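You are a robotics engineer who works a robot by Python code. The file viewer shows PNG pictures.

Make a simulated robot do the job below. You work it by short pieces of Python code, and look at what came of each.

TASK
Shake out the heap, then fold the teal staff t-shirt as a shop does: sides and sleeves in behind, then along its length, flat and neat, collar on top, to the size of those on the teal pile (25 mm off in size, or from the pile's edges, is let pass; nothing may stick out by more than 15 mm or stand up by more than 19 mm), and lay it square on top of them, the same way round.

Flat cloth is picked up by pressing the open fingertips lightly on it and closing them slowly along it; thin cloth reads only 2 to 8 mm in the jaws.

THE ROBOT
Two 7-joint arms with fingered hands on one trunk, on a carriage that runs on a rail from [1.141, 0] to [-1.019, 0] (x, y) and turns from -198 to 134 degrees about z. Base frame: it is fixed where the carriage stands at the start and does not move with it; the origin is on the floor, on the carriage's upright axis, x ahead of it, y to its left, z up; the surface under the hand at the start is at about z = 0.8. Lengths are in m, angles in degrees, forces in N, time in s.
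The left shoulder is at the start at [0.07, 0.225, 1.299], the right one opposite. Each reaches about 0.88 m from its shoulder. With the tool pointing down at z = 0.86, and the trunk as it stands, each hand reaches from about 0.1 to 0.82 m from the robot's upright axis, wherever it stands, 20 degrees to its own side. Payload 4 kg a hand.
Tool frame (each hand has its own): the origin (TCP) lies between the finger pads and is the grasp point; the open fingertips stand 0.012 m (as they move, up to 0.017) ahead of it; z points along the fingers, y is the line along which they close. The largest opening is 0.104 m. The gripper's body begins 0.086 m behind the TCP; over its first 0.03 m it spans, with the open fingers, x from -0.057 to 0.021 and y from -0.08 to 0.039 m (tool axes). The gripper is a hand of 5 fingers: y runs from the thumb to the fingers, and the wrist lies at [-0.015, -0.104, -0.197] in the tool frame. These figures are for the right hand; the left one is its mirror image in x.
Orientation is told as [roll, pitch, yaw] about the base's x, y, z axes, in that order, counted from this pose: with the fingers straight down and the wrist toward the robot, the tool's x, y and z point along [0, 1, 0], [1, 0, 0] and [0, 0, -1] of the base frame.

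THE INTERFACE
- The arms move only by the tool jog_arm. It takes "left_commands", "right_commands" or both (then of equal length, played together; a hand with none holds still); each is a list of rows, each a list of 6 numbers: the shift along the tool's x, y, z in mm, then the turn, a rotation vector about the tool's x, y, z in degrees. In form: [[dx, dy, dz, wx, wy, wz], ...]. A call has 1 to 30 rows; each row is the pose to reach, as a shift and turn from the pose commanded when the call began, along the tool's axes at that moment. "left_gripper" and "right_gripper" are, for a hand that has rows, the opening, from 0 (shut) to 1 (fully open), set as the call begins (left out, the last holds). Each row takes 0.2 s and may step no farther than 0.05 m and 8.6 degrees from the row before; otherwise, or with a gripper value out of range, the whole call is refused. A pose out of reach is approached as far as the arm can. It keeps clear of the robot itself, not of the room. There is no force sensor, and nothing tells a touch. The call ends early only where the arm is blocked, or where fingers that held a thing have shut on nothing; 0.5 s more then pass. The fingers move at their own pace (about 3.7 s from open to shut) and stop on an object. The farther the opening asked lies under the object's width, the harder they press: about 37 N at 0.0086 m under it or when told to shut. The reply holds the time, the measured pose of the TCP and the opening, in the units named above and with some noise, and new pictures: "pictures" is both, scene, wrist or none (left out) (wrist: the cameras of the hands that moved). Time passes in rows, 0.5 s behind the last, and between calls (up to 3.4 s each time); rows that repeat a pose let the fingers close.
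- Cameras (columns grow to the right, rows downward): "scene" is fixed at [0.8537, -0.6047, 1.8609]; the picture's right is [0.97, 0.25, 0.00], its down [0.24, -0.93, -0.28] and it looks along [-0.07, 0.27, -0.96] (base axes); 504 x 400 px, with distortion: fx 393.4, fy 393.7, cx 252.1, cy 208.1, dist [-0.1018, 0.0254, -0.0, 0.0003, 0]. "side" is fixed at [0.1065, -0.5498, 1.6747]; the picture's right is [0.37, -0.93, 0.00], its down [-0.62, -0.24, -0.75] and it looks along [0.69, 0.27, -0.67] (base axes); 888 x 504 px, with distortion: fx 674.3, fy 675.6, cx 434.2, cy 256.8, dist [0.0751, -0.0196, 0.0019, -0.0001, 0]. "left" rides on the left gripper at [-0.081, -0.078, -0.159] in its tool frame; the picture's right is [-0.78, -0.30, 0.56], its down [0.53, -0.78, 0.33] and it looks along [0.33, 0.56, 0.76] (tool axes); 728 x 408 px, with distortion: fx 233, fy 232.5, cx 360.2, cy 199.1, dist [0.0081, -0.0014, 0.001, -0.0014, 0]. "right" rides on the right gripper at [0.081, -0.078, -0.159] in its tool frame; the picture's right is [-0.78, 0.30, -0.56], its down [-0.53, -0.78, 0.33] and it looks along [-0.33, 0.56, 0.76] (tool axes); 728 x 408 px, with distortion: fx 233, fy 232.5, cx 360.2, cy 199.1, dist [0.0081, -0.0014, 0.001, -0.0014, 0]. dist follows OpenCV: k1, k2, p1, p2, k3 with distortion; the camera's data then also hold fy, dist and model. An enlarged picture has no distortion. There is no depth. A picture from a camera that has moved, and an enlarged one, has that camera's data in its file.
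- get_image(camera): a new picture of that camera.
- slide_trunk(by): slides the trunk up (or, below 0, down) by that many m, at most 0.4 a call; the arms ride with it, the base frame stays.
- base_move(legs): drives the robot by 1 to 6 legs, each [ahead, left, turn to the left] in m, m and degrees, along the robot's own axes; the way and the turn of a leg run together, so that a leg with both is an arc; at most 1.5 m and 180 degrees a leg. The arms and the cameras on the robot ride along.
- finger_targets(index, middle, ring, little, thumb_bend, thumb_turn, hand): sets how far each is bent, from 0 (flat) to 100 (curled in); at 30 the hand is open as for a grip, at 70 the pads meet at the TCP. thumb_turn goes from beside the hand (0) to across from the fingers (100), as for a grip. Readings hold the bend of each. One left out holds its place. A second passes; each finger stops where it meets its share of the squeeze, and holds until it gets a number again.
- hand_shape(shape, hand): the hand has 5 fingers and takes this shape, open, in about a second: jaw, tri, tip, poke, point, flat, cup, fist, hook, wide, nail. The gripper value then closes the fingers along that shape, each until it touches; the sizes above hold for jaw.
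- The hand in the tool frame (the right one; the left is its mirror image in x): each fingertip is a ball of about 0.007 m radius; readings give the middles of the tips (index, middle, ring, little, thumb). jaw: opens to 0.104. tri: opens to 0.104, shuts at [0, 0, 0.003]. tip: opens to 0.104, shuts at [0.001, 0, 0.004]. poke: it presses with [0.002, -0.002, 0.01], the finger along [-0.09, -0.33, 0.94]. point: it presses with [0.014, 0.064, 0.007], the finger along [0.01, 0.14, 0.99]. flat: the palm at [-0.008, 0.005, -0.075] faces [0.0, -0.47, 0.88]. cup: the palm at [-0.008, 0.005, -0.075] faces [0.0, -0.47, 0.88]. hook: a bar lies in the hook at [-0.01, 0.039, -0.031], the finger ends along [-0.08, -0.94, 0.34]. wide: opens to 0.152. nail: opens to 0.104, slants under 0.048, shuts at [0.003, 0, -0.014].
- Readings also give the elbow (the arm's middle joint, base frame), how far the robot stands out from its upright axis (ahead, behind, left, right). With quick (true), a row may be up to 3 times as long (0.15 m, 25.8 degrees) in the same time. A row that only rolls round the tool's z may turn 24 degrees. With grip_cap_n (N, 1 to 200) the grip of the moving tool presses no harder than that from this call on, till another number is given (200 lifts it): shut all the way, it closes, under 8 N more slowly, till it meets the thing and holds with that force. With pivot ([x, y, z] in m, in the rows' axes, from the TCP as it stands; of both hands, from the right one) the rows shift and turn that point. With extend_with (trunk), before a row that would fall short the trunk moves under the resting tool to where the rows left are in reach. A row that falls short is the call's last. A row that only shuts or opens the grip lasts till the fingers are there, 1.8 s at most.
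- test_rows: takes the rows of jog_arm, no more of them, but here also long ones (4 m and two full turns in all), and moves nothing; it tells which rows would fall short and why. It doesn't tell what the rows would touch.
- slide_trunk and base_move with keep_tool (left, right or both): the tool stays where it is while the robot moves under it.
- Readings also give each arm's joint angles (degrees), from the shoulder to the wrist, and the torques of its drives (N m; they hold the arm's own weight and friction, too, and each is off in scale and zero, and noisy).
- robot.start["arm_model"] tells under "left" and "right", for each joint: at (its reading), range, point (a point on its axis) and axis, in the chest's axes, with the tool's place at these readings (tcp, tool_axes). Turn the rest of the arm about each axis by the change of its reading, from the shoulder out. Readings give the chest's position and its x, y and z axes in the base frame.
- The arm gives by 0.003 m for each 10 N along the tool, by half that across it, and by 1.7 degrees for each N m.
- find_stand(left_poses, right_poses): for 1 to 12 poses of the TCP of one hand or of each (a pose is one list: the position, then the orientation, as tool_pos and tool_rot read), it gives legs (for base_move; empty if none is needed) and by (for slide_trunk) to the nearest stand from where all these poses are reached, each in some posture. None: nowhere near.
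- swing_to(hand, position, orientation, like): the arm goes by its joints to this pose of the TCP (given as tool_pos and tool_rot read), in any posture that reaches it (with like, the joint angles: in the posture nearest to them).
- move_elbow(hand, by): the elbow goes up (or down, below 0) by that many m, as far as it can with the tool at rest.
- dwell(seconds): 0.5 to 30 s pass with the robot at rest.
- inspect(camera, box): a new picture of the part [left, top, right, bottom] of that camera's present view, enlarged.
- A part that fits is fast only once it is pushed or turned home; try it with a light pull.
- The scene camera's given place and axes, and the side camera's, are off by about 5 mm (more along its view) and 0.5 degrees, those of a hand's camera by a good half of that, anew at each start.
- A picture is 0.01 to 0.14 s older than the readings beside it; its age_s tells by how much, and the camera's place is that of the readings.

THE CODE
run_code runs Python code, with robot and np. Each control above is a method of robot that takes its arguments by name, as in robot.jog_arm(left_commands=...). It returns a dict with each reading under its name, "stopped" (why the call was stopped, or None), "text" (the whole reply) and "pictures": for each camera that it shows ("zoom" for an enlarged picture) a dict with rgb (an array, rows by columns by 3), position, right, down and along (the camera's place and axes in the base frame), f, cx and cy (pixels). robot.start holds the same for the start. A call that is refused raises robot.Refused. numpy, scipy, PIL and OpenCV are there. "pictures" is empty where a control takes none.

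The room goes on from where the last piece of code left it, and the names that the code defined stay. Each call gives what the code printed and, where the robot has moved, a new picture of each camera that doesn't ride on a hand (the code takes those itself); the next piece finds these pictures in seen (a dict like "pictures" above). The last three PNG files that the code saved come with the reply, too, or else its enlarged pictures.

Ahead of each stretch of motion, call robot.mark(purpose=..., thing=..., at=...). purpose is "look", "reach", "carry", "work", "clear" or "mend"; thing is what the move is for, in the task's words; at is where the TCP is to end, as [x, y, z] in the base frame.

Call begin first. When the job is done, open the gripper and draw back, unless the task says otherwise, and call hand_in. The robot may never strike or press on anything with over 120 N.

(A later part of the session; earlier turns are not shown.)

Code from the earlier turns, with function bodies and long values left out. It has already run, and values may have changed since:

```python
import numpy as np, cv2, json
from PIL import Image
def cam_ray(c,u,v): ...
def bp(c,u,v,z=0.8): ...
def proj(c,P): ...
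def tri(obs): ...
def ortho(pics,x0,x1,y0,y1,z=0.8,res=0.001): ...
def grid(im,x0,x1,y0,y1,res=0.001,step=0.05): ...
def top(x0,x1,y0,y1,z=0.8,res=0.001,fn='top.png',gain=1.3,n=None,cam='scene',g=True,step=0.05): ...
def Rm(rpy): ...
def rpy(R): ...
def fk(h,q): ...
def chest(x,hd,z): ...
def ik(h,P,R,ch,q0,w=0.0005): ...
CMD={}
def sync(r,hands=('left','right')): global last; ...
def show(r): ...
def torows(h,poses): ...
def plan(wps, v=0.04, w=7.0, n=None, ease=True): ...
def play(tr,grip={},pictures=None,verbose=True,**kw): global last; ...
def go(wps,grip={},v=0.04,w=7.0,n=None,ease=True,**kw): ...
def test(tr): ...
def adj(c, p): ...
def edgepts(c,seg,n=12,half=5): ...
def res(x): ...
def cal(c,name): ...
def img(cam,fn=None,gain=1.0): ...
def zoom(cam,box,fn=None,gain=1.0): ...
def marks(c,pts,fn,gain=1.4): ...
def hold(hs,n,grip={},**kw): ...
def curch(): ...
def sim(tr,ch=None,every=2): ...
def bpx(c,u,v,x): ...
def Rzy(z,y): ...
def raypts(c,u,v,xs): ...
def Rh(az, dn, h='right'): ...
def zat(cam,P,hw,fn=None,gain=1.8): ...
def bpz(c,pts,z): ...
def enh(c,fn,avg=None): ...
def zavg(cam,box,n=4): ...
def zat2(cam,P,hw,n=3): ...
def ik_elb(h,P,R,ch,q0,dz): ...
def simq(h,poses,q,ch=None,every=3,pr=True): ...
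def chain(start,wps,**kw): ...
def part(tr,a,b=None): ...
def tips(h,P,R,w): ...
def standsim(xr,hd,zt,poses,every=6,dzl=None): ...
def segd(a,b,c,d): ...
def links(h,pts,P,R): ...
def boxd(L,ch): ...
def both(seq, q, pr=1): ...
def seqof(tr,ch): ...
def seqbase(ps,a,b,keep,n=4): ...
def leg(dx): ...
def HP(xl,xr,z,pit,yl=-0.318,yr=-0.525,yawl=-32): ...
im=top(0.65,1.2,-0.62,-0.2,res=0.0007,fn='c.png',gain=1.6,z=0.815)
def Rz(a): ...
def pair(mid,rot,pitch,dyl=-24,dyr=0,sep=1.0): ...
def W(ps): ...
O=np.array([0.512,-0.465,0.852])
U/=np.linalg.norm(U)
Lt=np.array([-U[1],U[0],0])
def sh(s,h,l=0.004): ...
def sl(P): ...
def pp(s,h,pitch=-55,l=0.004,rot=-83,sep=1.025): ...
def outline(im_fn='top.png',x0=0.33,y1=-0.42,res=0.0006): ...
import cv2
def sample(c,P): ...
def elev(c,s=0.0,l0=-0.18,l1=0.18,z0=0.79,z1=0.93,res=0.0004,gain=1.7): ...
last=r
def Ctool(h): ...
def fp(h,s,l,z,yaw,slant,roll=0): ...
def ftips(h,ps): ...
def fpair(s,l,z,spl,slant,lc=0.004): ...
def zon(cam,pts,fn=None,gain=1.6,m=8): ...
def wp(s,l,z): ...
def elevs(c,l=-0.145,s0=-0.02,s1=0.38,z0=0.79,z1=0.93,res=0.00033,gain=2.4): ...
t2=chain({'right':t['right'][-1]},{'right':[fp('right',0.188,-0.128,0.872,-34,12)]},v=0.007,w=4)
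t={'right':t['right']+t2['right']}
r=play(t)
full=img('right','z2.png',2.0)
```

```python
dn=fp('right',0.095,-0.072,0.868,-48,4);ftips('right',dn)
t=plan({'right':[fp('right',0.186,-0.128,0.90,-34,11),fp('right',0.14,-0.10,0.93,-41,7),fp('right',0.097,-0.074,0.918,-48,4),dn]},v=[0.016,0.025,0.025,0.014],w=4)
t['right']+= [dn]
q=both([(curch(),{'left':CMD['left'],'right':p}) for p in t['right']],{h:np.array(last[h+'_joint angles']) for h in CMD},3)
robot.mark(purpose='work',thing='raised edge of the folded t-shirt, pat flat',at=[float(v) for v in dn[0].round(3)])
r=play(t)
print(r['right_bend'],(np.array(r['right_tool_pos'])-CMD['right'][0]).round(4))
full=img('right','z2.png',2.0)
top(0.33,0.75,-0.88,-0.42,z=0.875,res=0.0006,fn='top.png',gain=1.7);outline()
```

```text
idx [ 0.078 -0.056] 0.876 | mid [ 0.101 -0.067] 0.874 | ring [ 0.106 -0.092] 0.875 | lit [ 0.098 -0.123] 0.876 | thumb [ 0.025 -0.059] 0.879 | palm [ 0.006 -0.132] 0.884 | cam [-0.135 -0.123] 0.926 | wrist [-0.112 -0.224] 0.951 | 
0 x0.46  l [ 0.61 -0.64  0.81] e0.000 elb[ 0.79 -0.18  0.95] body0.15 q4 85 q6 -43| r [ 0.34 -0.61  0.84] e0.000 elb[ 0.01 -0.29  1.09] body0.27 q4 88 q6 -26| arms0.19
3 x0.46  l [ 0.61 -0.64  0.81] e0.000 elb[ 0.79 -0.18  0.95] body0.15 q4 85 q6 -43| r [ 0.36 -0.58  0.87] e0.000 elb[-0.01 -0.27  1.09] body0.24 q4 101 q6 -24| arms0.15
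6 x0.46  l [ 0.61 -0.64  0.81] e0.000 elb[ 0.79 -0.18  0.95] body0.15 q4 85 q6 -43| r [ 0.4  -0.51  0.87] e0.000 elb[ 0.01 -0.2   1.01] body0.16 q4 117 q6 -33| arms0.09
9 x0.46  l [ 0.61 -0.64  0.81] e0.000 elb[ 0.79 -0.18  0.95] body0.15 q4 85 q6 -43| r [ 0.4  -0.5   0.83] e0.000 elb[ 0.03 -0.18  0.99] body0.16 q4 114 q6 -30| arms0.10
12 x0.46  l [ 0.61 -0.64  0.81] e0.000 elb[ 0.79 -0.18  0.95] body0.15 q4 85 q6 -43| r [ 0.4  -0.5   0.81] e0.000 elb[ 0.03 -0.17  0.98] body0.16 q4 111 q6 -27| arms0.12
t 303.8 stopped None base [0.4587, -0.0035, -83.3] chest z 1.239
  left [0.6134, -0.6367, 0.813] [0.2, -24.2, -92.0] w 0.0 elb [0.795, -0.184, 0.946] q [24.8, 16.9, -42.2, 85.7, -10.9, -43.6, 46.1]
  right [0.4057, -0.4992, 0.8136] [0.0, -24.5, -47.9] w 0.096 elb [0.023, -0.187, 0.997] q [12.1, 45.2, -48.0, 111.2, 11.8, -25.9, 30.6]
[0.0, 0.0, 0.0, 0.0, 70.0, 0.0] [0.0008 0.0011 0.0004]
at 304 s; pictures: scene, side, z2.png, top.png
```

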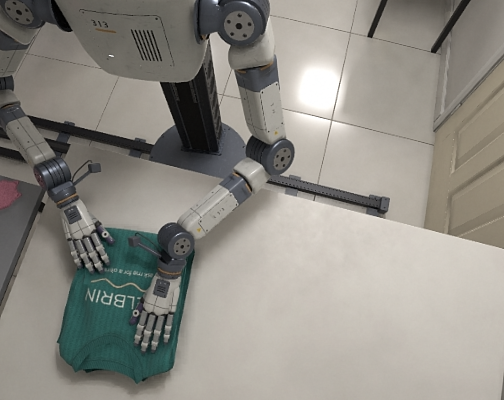

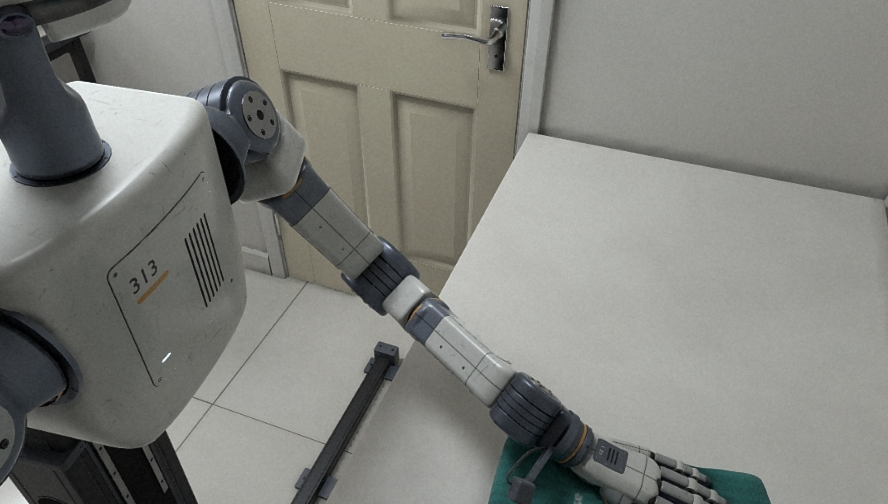

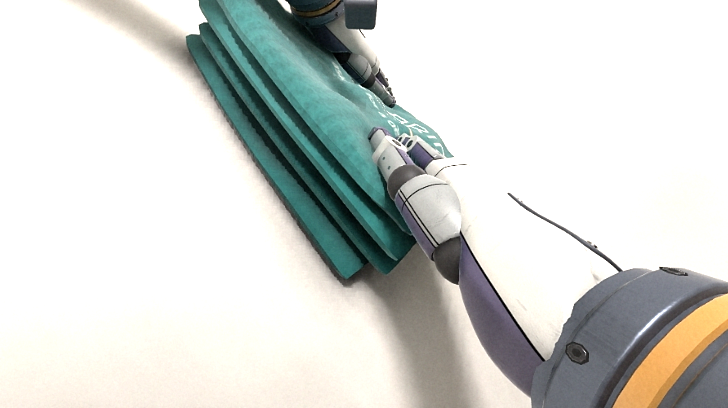

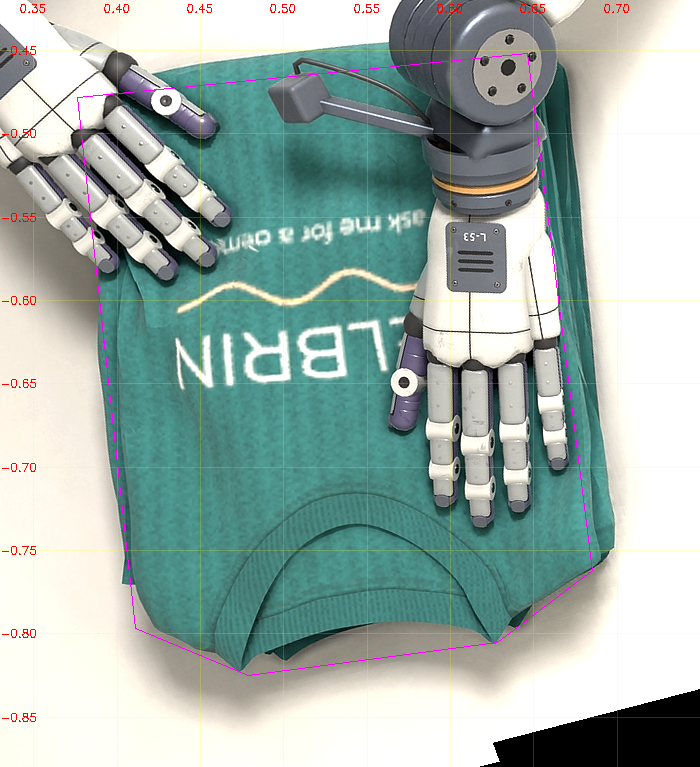

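```python
t1=plan({'left':[fp('left',0.265,0.078,0.862,-92,4)],'right':[fp('right',0.095,-0.072,0.862,-48,4)]},n=2,ease=False)
st={h:t1[h][-1] for h in t1}
t2=chain(st,{'left':[fp('left',0.265,0.08,0.925,-93,4),fp('left',0.255,0.15,0.935,-115,6),fp('left',0.245,0.205,0.90,-134,7)],
             'right':[fp('right',0.097,-0.075,0.925,-48,4),fp('right',0.17,-0.15,0.935,-40,6),fp('right',0.245,-0.20,0.90,-33,7)]},v=[0.02,0.03,0.03],w=5.5)
t={h:t1[h]+[t1[h][-1]]+t2[h] for h in t1}
q=both(seqof(t,curch()),{h:np.array(last[h+'_joint angles']) for h in t},5)
r=test(t)
if 'every row is in reach' in r['text']:
    robot.mark(purpose='work',thing='folded t-shirt, pat flat and square its edges',at=[float(v) for v in t['right'][-1][0].round(3)])
    r=play(t)
    cr=img('right');cl=img('left')
    Image.fromarray(np.vstack([elevs(cr,-0.14),elevs(cl,0.14)])).save('e.png')
    Image.fromarray(np.clip(np.vstack([cl['rgb'],cr['rgb']])*1.8,0,255).astype(np.uint8)).save('w.png')
    top(0.33,0.75,-0.88,-0.42,z=0.875,res=0.0006,fn='top.png',gain=1.7);outline()
    print(sl(cr['position']),cr['position'][2],sl(cl['position']),cl['position'][2])
```

```text
0 x0.46  l [ 0.61 -0.64  0.81] e0.000 elb[ 0.79 -0.18  0.95] body0.15 q4 85 q6 -43| r [ 0.4  -0.5   0.81] e0.000 elb[ 0.02 -0.19  1.  ] body0.17 q4 111 q6 -26| arms0.12
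5 x0.46  l [ 0.61 -0.64  0.86] e0.000 elb[ 0.81 -0.19  0.96] body0.15 q4 92 q6 -49| r [ 0.4  -0.5   0.86] e0.000 elb[ 0.01 -0.2   1.01] body0.16 q4 118 q6 -32| arms0.12
10 x0.46  l [ 0.71 -0.62  0.88] e0.000 elb[ 0.93 -0.19  1.05] body0.24 q4 92 q6 -30| r [ 0.33 -0.58  0.88] e0.000 elb[-0.02 -0.26  1.11] body0.24 q4 103 q6 -17| arms0.31
15 x0.46  l [ 0.8  -0.62  0.85] e0.000 elb[ 0.93 -0.19  1.05] body0.26 q4 67 q6 -44| r [ 0.28 -0.68  0.85] e0.000 elb[ 0.04 -0.3   1.06] body0.27 q4 68 q6 -40| arms0.34
every row is in reach
left fingertips at the last pose, as now bent (base frame): [[0.732, -0.666, 0.906], [0.74, -0.689, 0.905], [0.762, -0.698, 0.906], [0.795, -0.696, 0.91], [0.744, -0.616, 0.913]]
right fingertips at the last pose, as now bent (base frame): [[0.351, -0.71, 0.907], [0.348, -0.735, 0.906], [0.329, -0.748, 0.906], [0.295, -0.754, 0.911], [0.329, -0.661, 0.914]]
t 307.9 stopped None base [0.4587, -0.0035, -83.3] chest z 1.2403
  left [0.7951, -0.6157, 0.8482] [-0.1, -21.2, -133.9] w 0.0 elb [0.944, -0.1931, 1.066] q [42.6, 45.8, -51.9, 67.4, 114.2, -39.8, -67.3]
  right [0.2772, -0.6766, 0.8488] [0.3, -21.3, -33.3] w 0.096 elb [0.029, -0.304, 1.081] q [46.6, 47.5, -59.8, 67.5, 120.7, -36.4, -69.1]
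[ 0.038 -0.303] 0.9674895430934687 [0.034 0.315] 0.9689060078258803
at 308 s; pictures: scene, side, e.png, w.png, top.png
```

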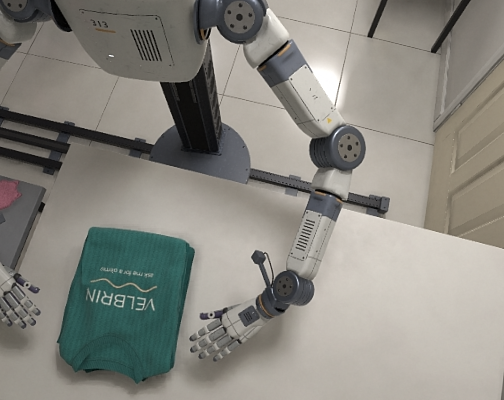

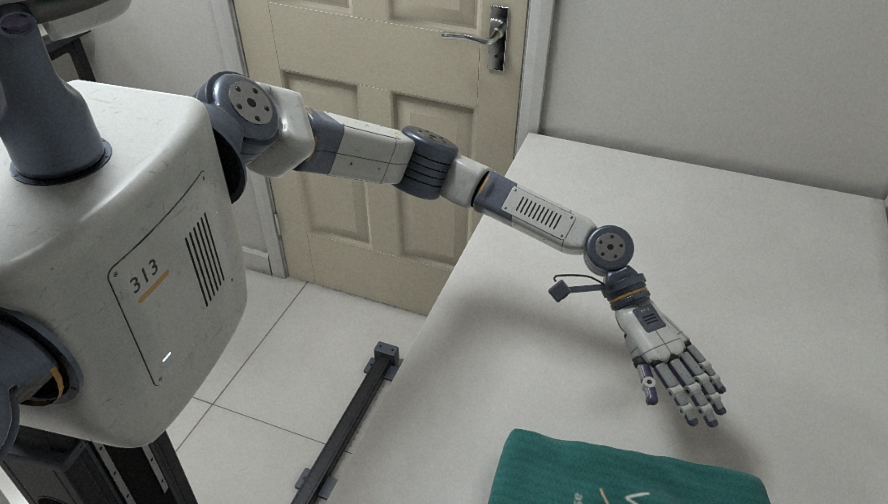

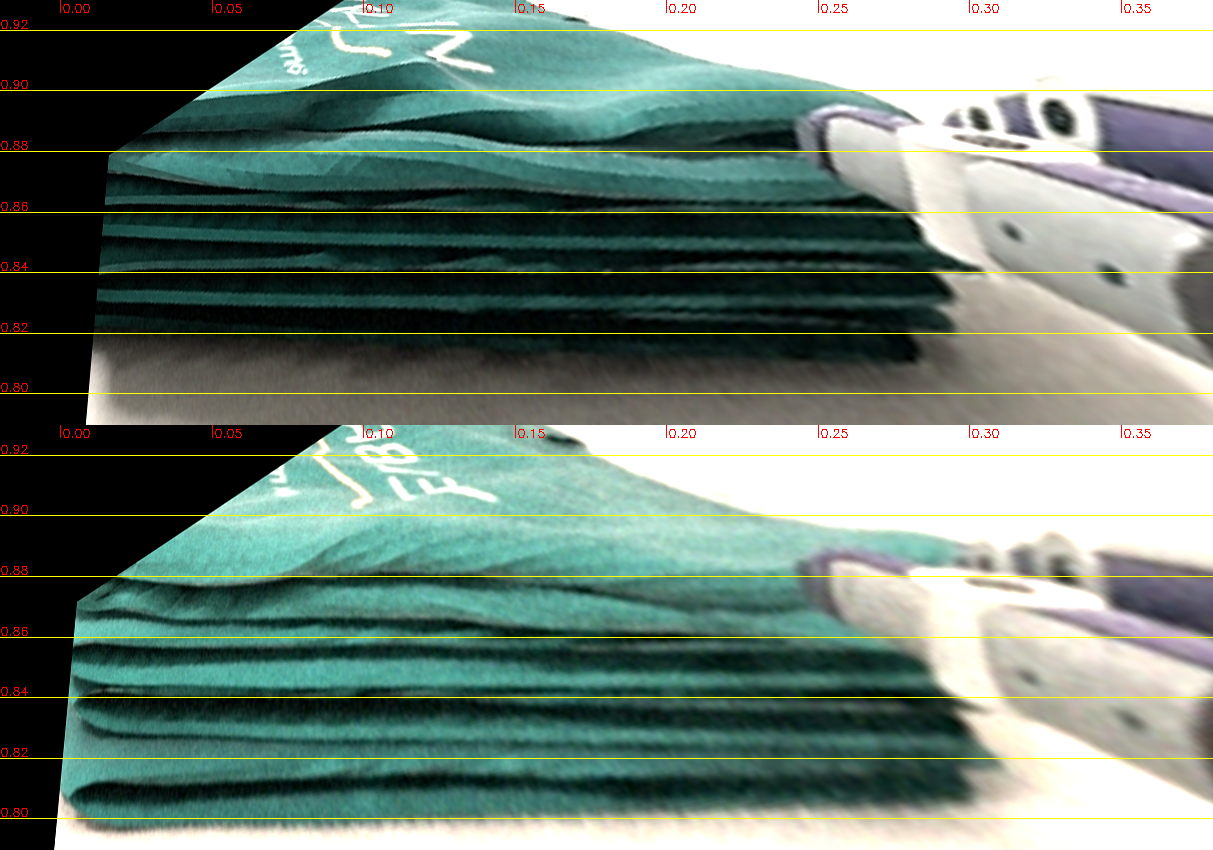

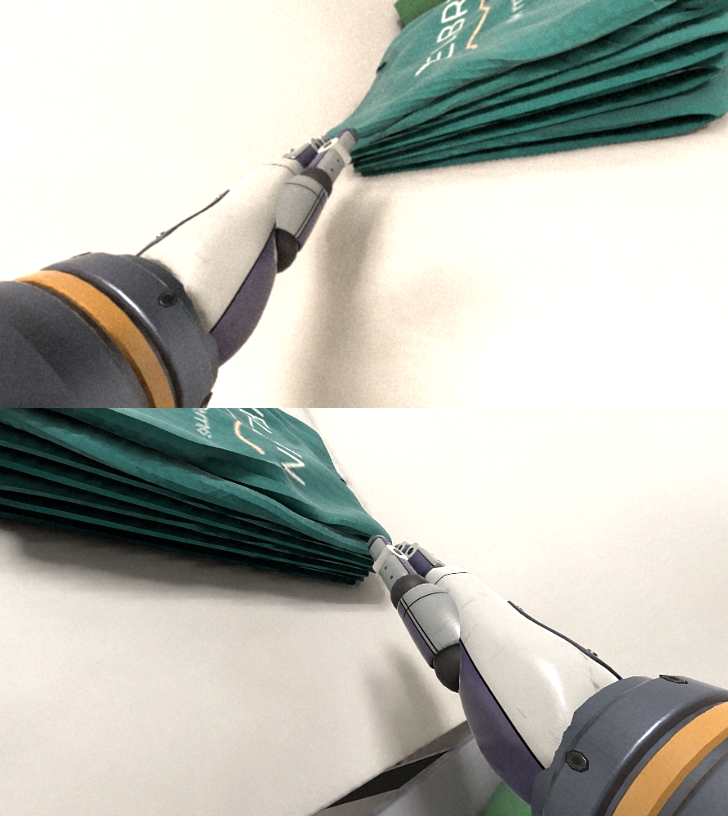

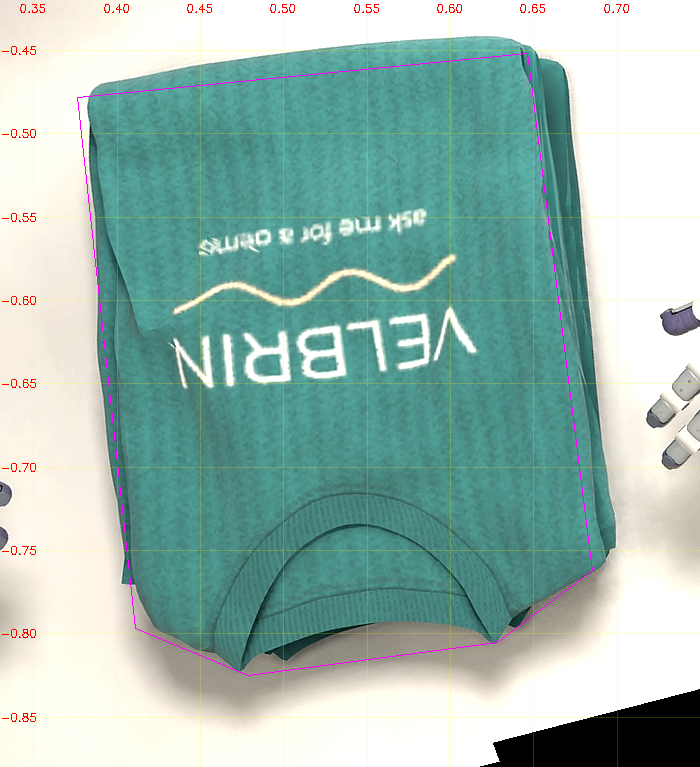

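```python
from scipy.ndimage import gaussian_filter,uniform_filter,median_filter
def tiles(cam,pts,size):
    c=img(cam);H,W_=c['rgb'].shape[:2];uv=proj(c,pts)
    l,t=np.maximum(uv.min(0)-4,0);r_,b=np.minimum(uv.max(0)+4,[W_,H])
    nx=int(np.ceil((r_-l)/size));ny=int(np.ceil((b-t)/(size*H/W_)));out=[]
    for i in range(nx):
        for j in range(ny):
            out.append(zoom(cam,[max(0,l+(r_-l)*i/nx-5),max(0,t+(b-t)*j/ny-5),min(W_,l+(r_-l)*(i+1)/nx+5),min(H,t+(b-t)*(j+1)/ny+5)]))
    return out
def samp_t(ts,P):
    out=np.zeros(P.shape[:2],np.float32);best=np.zeros(P.shape[:2])
    for c in ts:
        H,W_=c['rgb'].shape[:2];uv=proj(c,P.reshape(-1,3)).astype(np.float32).reshape(P.shape[:-1]+(2,))
        m=np.minimum(np.minimum(uv[...,0],W_-1-uv[...,0]),np.minimum(uv[...,1],H-1-uv[...,1]))
        if 'g' not in c:
            g=np.log(c['rgb'].astype(np.float32).mean(2)+5);c['g']=(gaussian_filter(g,0.8)-gaussian_filter(g,14)).astype(np.float32)
        v=cv2.remap(c['g'],uv[...,0],uv[...,1],cv2.INTER_LINEAR);k=m>best;out[k]=v[k];best[k]=m[k]
    return out,best>0
RES=0.001
SS=np.arange(-0.02,0.37,RES);LL=np.arange(-0.17,0.17,RES)
G=O[None,None]*[1,1,0]+SS[:,None,None]*U+LL[None,:,None]*Lt
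def vol(ts,zs_):
    o=[]
    for z in zs_:
        a,m=samp_t(ts,G+[0,0,z]);a=np.clip(gaussian_filter(a,0.9)-gaussian_filter(a,4),-0.06,0.06)*m;o.append(a)
    return np.array(o)
ZS=np.arange(0.862,0.912,0.001)
box=[wp(s,l,z) for s in(0,0.1,0.2,0.35) for l in(-0.15,0,0.15) for z in (0.87,0.9)]
TS={'scene':tiles('scene',box,85),'side':tiles('side',box,200),'left':tiles('left',box,240),'right':tiles('right',box,240)}
V={k:vol(v,ZS) for k,v in TS.items()}
def ncc(A,B,sg=5):
    f=lambda x:gaussian_filter(x,(0,sg,sg))
    return f(A*B)/np.sqrt(f(A*A)*f(B*B)+1e-10)
import matplotlib;matplotlib.use('Agg');import matplotlib.pyplot as plt
fig,ax=plt.subplots(1,3,figsize=(15,6));HM={}
for a_,k,axis in zip(ax,['right','left','side'],[0,0,0]):
    bestv=None
    for ds in (-4,-2,0,2,4):
        N=ncc(V['scene'],np.roll(V[k],ds,1));sc=np.sort(N.max(0).ravel())[-15000:].mean()
        if bestv is None or sc>bestv[0]: bestv=(sc,ds,N)
    sc,ds,N=bestv;h=ZS[N.argmax(0)];h[N.max(0)<0.5]=np.nan;HM[k]=h;print(k,sc,ds,np.nanmedian(h))
    im=a_.imshow(h,extent=[LL[0],LL[-1],SS[-1],SS[0]],vmin=0.865,vmax=0.905,cmap='turbo');a_.set_title(k)
plt.colorbar(im);plt.tight_layout();plt.savefig('h.png',dpi=80)
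```

```text
Traceback (most recent call last):
  File "code127", line 34, in <module>
    import matplotlib;matplotlib.use('Agg');import matplotlib.pyplot as plt
    ^^^^^^^^^^^^^^^^^
ModuleNotFoundError: No module named 'matplotlib'
at 308 s; pictures: 952_zoom.png, 953_zoom.png, 954_zoom.png
```

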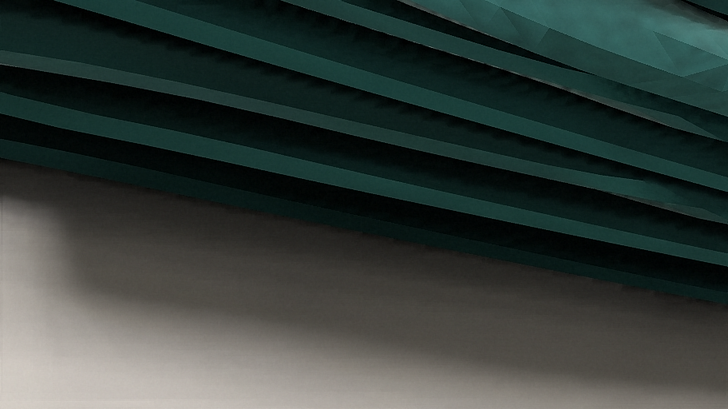

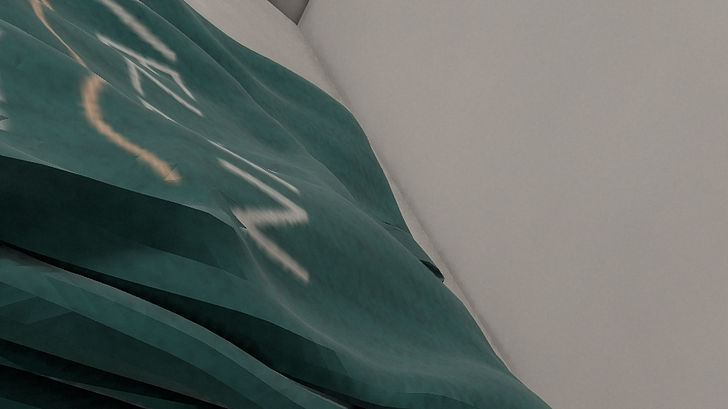

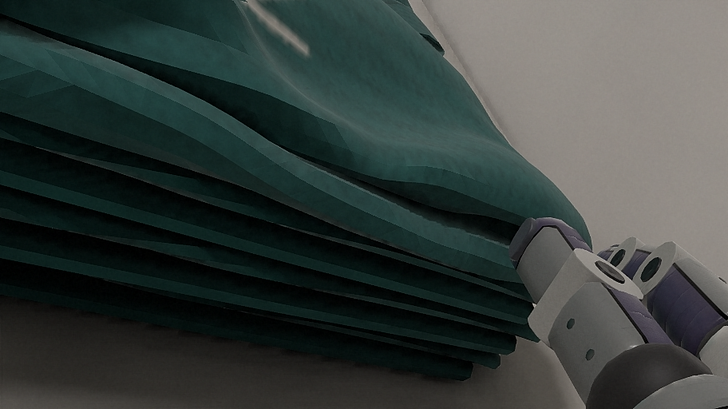

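```python
def hshow(h):
    v=np.clip((np.nan_to_num(h,nan=0)-0.865)/0.04,0,1);im=cv2.applyColorMap((v*255).astype(np.uint8),cv2.COLORMAP_TURBO)[...,::-1].copy();im[np.isnan(h)]=255
    im=cv2.resize(im,None,fx=1.4,fy=1.4,interpolation=cv2.INTER_NEAREST)
    for i in range(20,h.shape[0],30):
        for j in range(20,h.shape[1],30):
            b=h[i-6:i+7,j-6:j+7]
            if np.mean(~np.isnan(b))>0.6: cv2.putText(im,'%d'%round((np.nanmedian(b)-0.8)*1000),(int(j*1.4)-8,int(i*1.4)+4),0,0.4,(0,0,0),1)
    return im
def hmaps(V,ks,thr=0.5):
    HM={}
    for k in ks:
        bestv=None
        for ds in (-4,-2,0,2,4):
            N=ncc(V['scene'],np.roll(V[k],ds,1));sc=np.sort(N.max(0).ravel())[-10000:].mean()
            if bestv is None or sc>bestv[0]: bestv=(sc,ds,N)
        sc,ds,N=bestv;h=ZS[N.argmax(0)];h[N.max(0)<thr]=np.nan;HM[k]=h;print(k,round(sc,2),ds,np.nanmedian(h))
    Image.fromarray(np.hstack([hshow(HM[k]) for k in ks])).save('h.png');return HM
HM=hmaps(V,['right','left','side'])
```

```text
right 0.72 2 0.878
left 0.76 0 0.879
side 0.89 0 0.878
at 308 s; pictures: h.png
```

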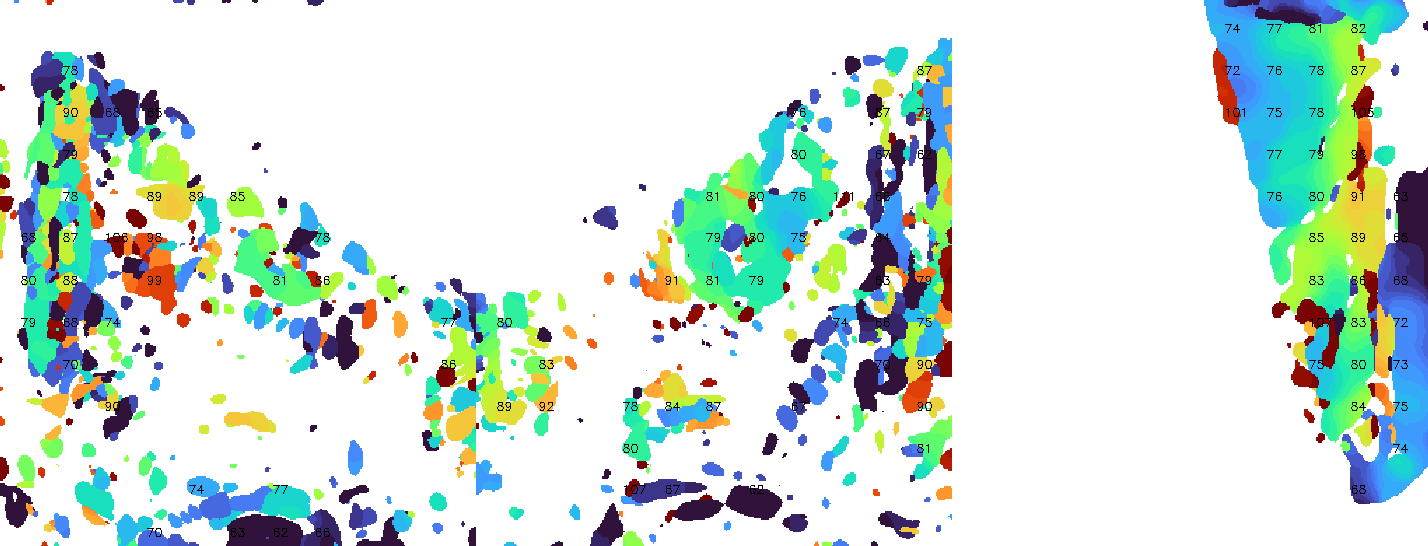

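```python
Lh=fp('left',0.165,0.088,0.925,-126,4);Lp=fp('left',0.165,0.088,0.863,-126,4)
t1=plan({'left':[fp('left',0.21,0.15,0.93,-130,5),Lh,Lp],
         'right':[fp('right',0.2,-0.14,0.935,-33,8),fp('right',0.148,-0.042,0.93,-33,8),fp('right',0.148,-0.042,0.875,-33,8)]},v=[0.03,0.03,0.016],w=5)
t2=chain({h:t1[h][-1] for h in t1},{'left':[Lp]*3,'right':[fp('right',0.146,-0.075,0.873,-33,8),fp('right',0.143,-0.118,0.873,-33,8),fp('right',0.143,-0.135,0.90,-33,8)]},v=[0.012,0.012,0.016],w=5)
t={h:t1[h]+t2[h] for h in t1};ftips('left',Lp)
q=both(seqof(t,curch()),{h:np.array(last[h+'_joint angles']) for h in t},5)
r=test(t)
if 'every row is in reach' in r['text']:
    robot.mark(purpose='work',thing='raised patch of the folded t-shirt, smooth it out',at=[float(v) for v in t['right'][-1][0].round(3)])
    r=play(t)
    cr=img('right','z2.png',2.0)
    Image.fromarray(elevs(cr,-0.135)).save('e.png')
    top(0.33,0.75,-0.88,-0.42,z=0.875,res=0.0006,fn='top.png',gain=1.7);outline()
    print(sl(cr['position']),cr['position'][2])
```

```text
idx [0.146 0.074] 0.871 | mid [0.171 0.082] 0.869 | ring [0.179 0.106] 0.87 | lit [0.174 0.138] 0.871 | thumb [0.094 0.084] 0.874 | palm [0.084 0.159] 0.879 | cam [-0.057  0.168] 0.921 | wrist [-0.021  0.266] 0.946 | 
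0 x0.46  l [ 0.78 -0.61  0.86] e0.000 elb[ 0.95 -0.19  1.07] body0.27 q4 72 q6 -37| r [ 0.28 -0.67  0.86] e0.000 elb[ 0.02 -0.3   1.09] body0.28 q4 72 q6 -34| arms0.34
5 x0.46  l [ 0.67 -0.55  0.87] e0.000 elb[ 0.96 -0.15  1.06] body0.23 q4 100 q6 -23| r [ 0.4  -0.57  0.88] e0.000 elb[ 0.01 -0.3   1.1 ] body0.24 q4 101 q6 -23| arms0.20
10 x0.46  l [ 0.66 -0.55  0.82] e0.000 elb[ 0.94 -0.15  1.03] body0.22 q4 95 q6 -18| r [ 0.42 -0.56  0.83] e0.000 elb[ 0.03 -0.29  1.07] body0.22 q4 97 q6 -20| arms0.17
15 x0.46  l [ 0.66 -0.55  0.81] e0.000 elb[ 0.94 -0.15  1.03] body0.22 q4 94 q6 -17| r [ 0.38 -0.56  0.82] e0.000 elb[ 0.01 -0.29  1.09] body0.24 q4 96 q6 -14| arms0.21
20 x0.46  l [ 0.66 -0.55  0.81] e0.000 elb[ 0.94 -0.15  1.03] body0.22 q4 94 q6 -17| r [ 0.33 -0.57  0.84] e0.000 elb[-0.02 -0.27  1.1 ] body0.25 q4 97 q6 -18| arms0.26
21 x0.46  l [ 0.66 -0.55  0.81] e0.000 elb[ 0.94 -0.15  1.03] body0.22 q4 94 q6 -17| r [ 0.33 -0.57  0.85] e0.000 elb[-0.02 -0.26  1.11] body0.25 q4 97 q6 -18| arms0.26
every row is in reach
left fingertips at the last pose, as now bent (base frame): [[0.603, -0.602, 0.868], [0.615, -0.625, 0.868], [0.639, -0.63, 0.869], [0.672, -0.622, 0.871], [0.606, -0.547, 0.873]]
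right fingertips at the last pose, as now bent (base frame): [[0.404, -0.601, 0.907], [0.401, -0.627, 0.905], [0.381, -0.64, 0.907], [0.348, -0.645, 0.911], [0.381, -0.553, 0.914]]
t 313.0 stopped None base [0.4587, -0.0035, -83.3] chest z 1.2389
  left [0.6581, -0.5469, 0.8117] [0.0, -24.9, -125.9] w 0.0 elb [0.944, -0.156, 1.039] q [33.1, 47.2, -63.0, 94.4, 50.1, -13.4, 2.4]
  right [0.329, -0.5669, 0.8506] [0.2, -20.1, -33.0] w 0.0 elb [-0.021, -0.28, 1.132] q [54.5, 60.2, -85.2, 97.3, 107.2, -12.9, -43.3]
[-0.063 -0.237] 0.9717171926822354
at 313 s; pictures: scene, side, z2.png, e.png, top.png
```

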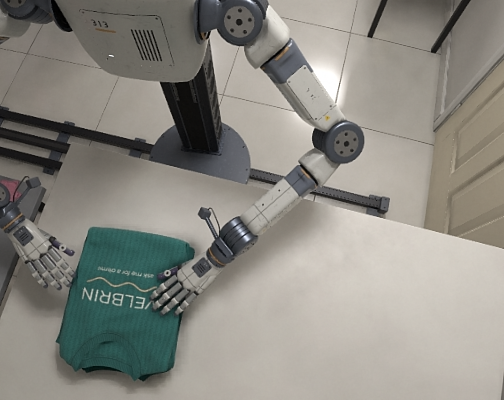

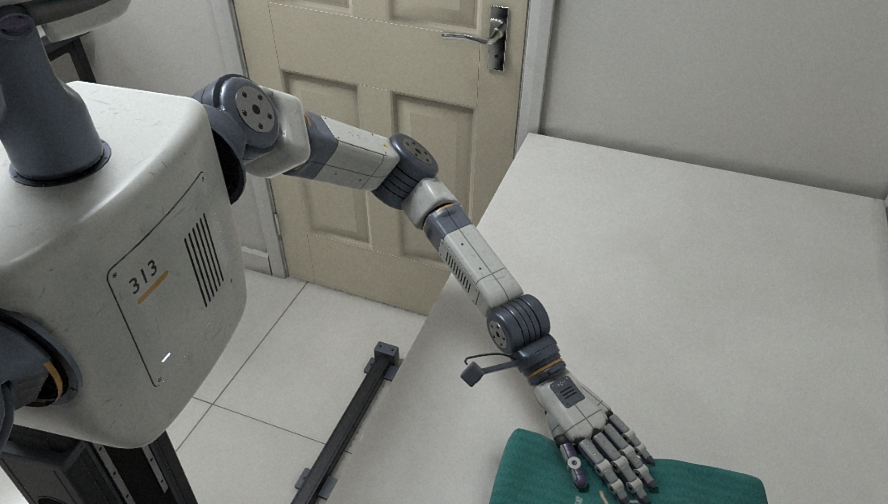

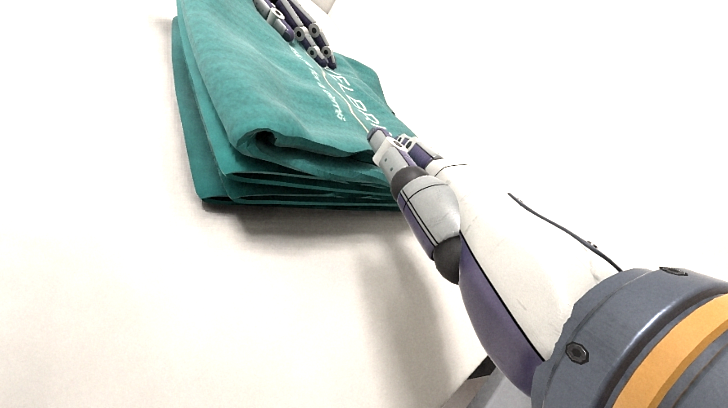

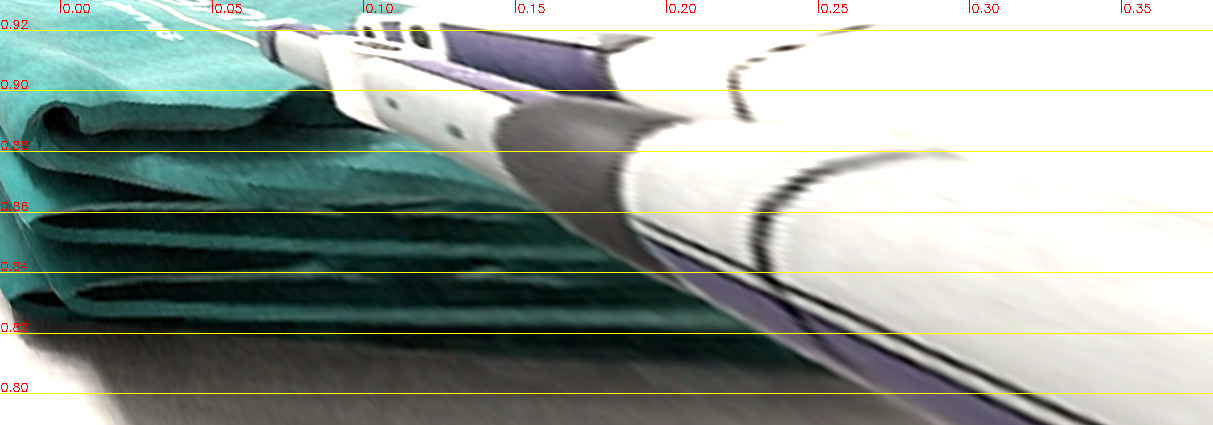

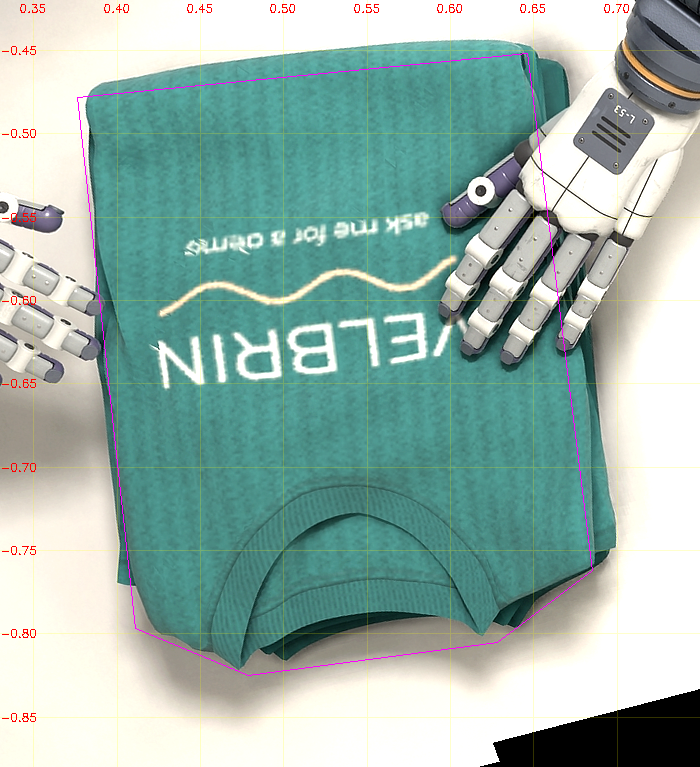

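```python
def side2(l,z,sR=0.252,sL=0.266,slant=4,dl=0.002,dz=-0.002): return {'left':fp('left',sL,l+dl,z+dz,-139,slant),'right':fp('right',sR,-l,z,-27,slant)}
t1=plan(W([{'left':fp('left',0.167,0.09,0.905,-126,4),'right':fp('right',0.16,-0.155,0.91,-32,7)},
           {'left':fp('left',0.225,0.16,0.915,-134,5),'right':fp('right',0.22,-0.18,0.905,-29,5)},
           side2(0.178,0.885),side2(0.163,0.871),side2(0.150,0.863),side2(0.124,0.862)]),v=[0.018,0.03,0.022,0.012,0.008,0.007],w=5)
for h in t1: ftips(h,t1[h][-1])
q=both(seqof(t1,curch()),{h:np.array(last[h+'_joint angles']) for h in t1},5)
r=test(t1)
if 'every row is in reach' in r['text']:
    robot.mark(purpose='work',thing='hem corners of the folded t-shirt, tuck them in',at=[float(v) for v in t1['right'][-1][0].round(3)])
    r=play(t1)
    for h in ('left','right'): print(h,r[h+'_bend'],(np.array(r[h+'_tool_pos'])-CMD[h][0]).round(4))
    cr=img('right');cl=img('left')
    Image.fromarray(np.clip(np.vstack([cl['rgb'],cr['rgb']])*1.8,0,255).astype(np.uint8)).save('w.png')
    top(0.33,0.75,-0.88,-0.42,z=0.875,res=0.0006,fn='top.png',gain=1.7);outline()
```

```text
idx [0.245 0.117] 0.868 | mid [0.27  0.119] 0.866 | ring [0.283 0.14 ] 0.867 | lit [0.286 0.173] 0.868 | thumb [0.195 0.138] 0.871 | palm [0.203 0.213] 0.876 | cam [0.068 0.254] 0.918 | wrist [0.125 0.341] 0.943 | 
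idx [ 0.231 -0.115] 0.87 | mid [ 0.256 -0.117] 0.868 | ring [ 0.27  -0.138] 0.869 | lit [ 0.273 -0.171] 0.87 | thumb [ 0.182 -0.137] 0.873 | palm [ 0.19  -0.212] 0.878 | cam [ 0.055 -0.254] 0.92 | wrist [ 0.113 -0.34 ] 0.945 | 
0 x0.46  l [ 0.66 -0.55  0.82] e0.000 elb[ 0.95 -0.16  1.04] body0.23 q4 96 q6 -15| r [ 0.33 -0.57  0.85] e0.000 elb[-0.02 -0.28  1.13] body0.25 q4 97 q6 -14| arms0.27
5 x0.46  l [ 0.73 -0.59  0.86] e0.000 elb[ 0.95 -0.17  1.06] body0.27 q4 83 q6 -30| r [ 0.29 -0.64  0.85] e0.000 elb[ 0.01 -0.29  1.09] body0.29 q4 75 q6 -33| arms0.34
10 x0.46  l [ 0.77 -0.65  0.82] e0.000 elb[ 0.89 -0.24  1.04] body0.22 q4 50 q6 -49| r [ 0.31 -0.69  0.82] e0.000 elb[ 0.07 -0.33  1.06] body0.25 q4 54 q6 -43| arms0.34
15 x0.46  l [ 0.73 -0.65  0.81] e0.000 elb[ 0.87 -0.24  1.03] body0.21 q4 51 q6 -45| r [ 0.34 -0.68  0.81] e0.000 elb[ 0.08 -0.33  1.06] body0.24 q4 55 q6 -39| arms0.32
17 x0.46  l [ 0.72 -0.65  0.81] e0.000 elb[ 0.87 -0.24  1.03] body0.21 q4 52 q6 -44| r [ 0.35 -0.68  0.81] e0.000 elb[ 0.09 -0.33  1.06] body0.24 q4 56 q6 -38| arms0.30
every row is in reach
left fingertips at the last pose, as now bent (base frame): [[0.657, -0.694, 0.871], [0.665, -0.718, 0.865], [0.685, -0.73, 0.866], [0.719, -0.73, 0.868], [0.672, -0.643, 0.87]]
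right fingertips at the last pose, as now bent (base frame): [[0.426, -0.708, 0.869], [0.425, -0.733, 0.869], [0.406, -0.748, 0.869], [0.374, -0.756, 0.871], [0.397, -0.662, 0.872]]
t 317.4 stopped None base [0.4587, -0.0035, -83.3] chest z 1.2398
  left [0.724, -0.652, 0.8056] [-0.1, -24.3, -138.7] w 0.0 elb [0.885, -0.243, 1.042] q [45.9, 32.4, -55.2, 52.1, 121.3, -40.7, -81.4]
  right [0.351, -0.6827, 0.8069] [0.3, -24.3, -27.4] w 0.0 elb [0.087, -0.332, 1.052] q [47.2, 35.6, -61.6, 55.7, 127.7, -38.3, -82.7]
left [0.0, 0.0, 0.0, 0.0, 71.0, 0.0] [0.0012 0.0011 0.0004]
right [0.0, 0.0, 0.0, 0.0, 32.0, 0.0] [ 0.0004  0.0008 -0.0003]
at 318 s; pictures: scene, side, w.png, top.png
```

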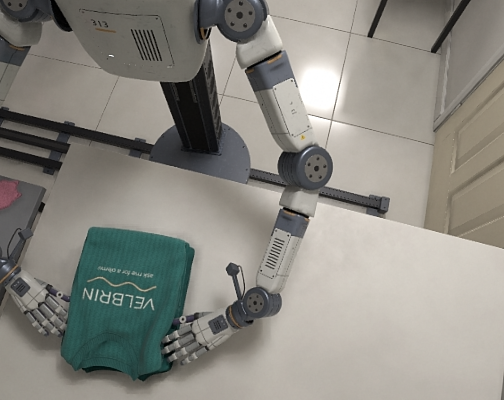

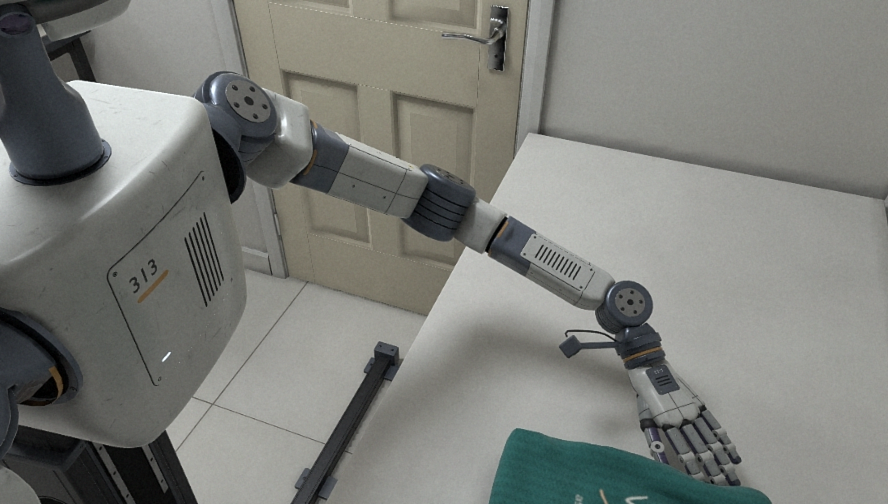

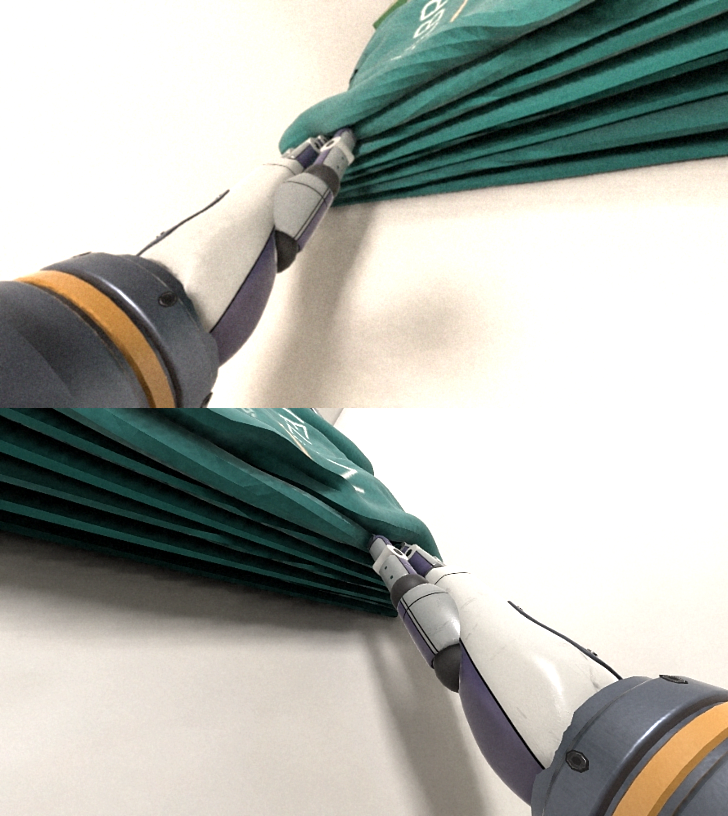

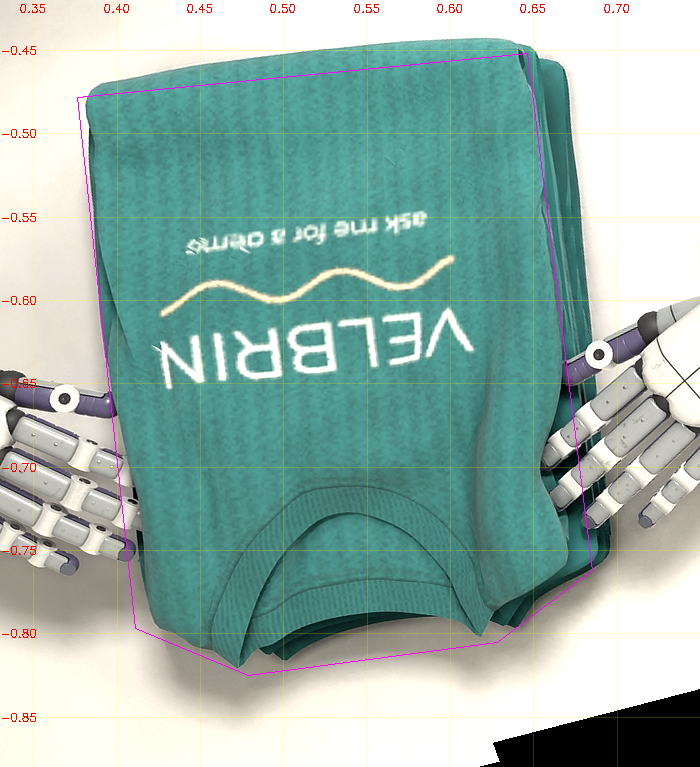

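```python
t=plan(W([side2(0.126,0.874,dz=0.001),side2(0.155,0.877,dz=0.001),side2(0.205,0.895,sR=0.25,sL=0.255,dz=0)]),v=[0.006,0.01,0.018],w=4)
robot.mark(purpose='clear',thing='hem corners of the folded t-shirt',at=[float(v) for v in t['right'][-1][0].round(3)])
r=play(t)
cr=img('right');cl=img('left')
Image.fromarray(np.vstack([elevs(cr,-0.135),elevs(cl,0.135,gain=1.8)])).save('e.png')
top(0.33,0.75,-0.88,-0.42,z=0.875,res=0.0006,fn='top.png',gain=1.7);outline()
print(sl(cr['position']),cr['position'][2],sl(cl['position']),cl['position'][2])
box=[wp(s,l,z) for s in(0,0.1,0.2,0.35) for l in(-0.15,0,0.15) for z in (0.87,0.9)]
TS={'scene':tiles('scene',box,85),'side':tiles('side',box,200),'left':tiles('left',box,240),'right':tiles('right',box,240)}
V={k:vol(v,ZS) for k,v in TS.items()};HM=hmaps(V,['right','left','side'])
```

```text
t 320.5 stopped None base [0.4587, -0.0035, -83.3] chest z 1.2397
  left [0.8027, -0.6315, 0.839] [0.0, -23.9, -138.9] w 0.0 elb [0.925, -0.219, 1.064] q [46.3, 41.0, -52.7, 54.3, 124.4, -47.8, -82.5]
  right [0.2696, -0.6902, 0.8402] [0.2, -24.2, -27.3] w 0.096 elb [0.053, -0.323, 1.074] q [48.7, 42.4, -58.7, 54.0, 130.9, -47.2, -85.4]
[ 0.053 -0.332] 0.952366486670196 [0.052 0.337] 0.9532865791081764
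right 0.76 0 0.88
left 0.8 0 0.878
side 0.9 0 0.878
at 321 s; pictures: scene, side, e.png, top.png, h.png
```

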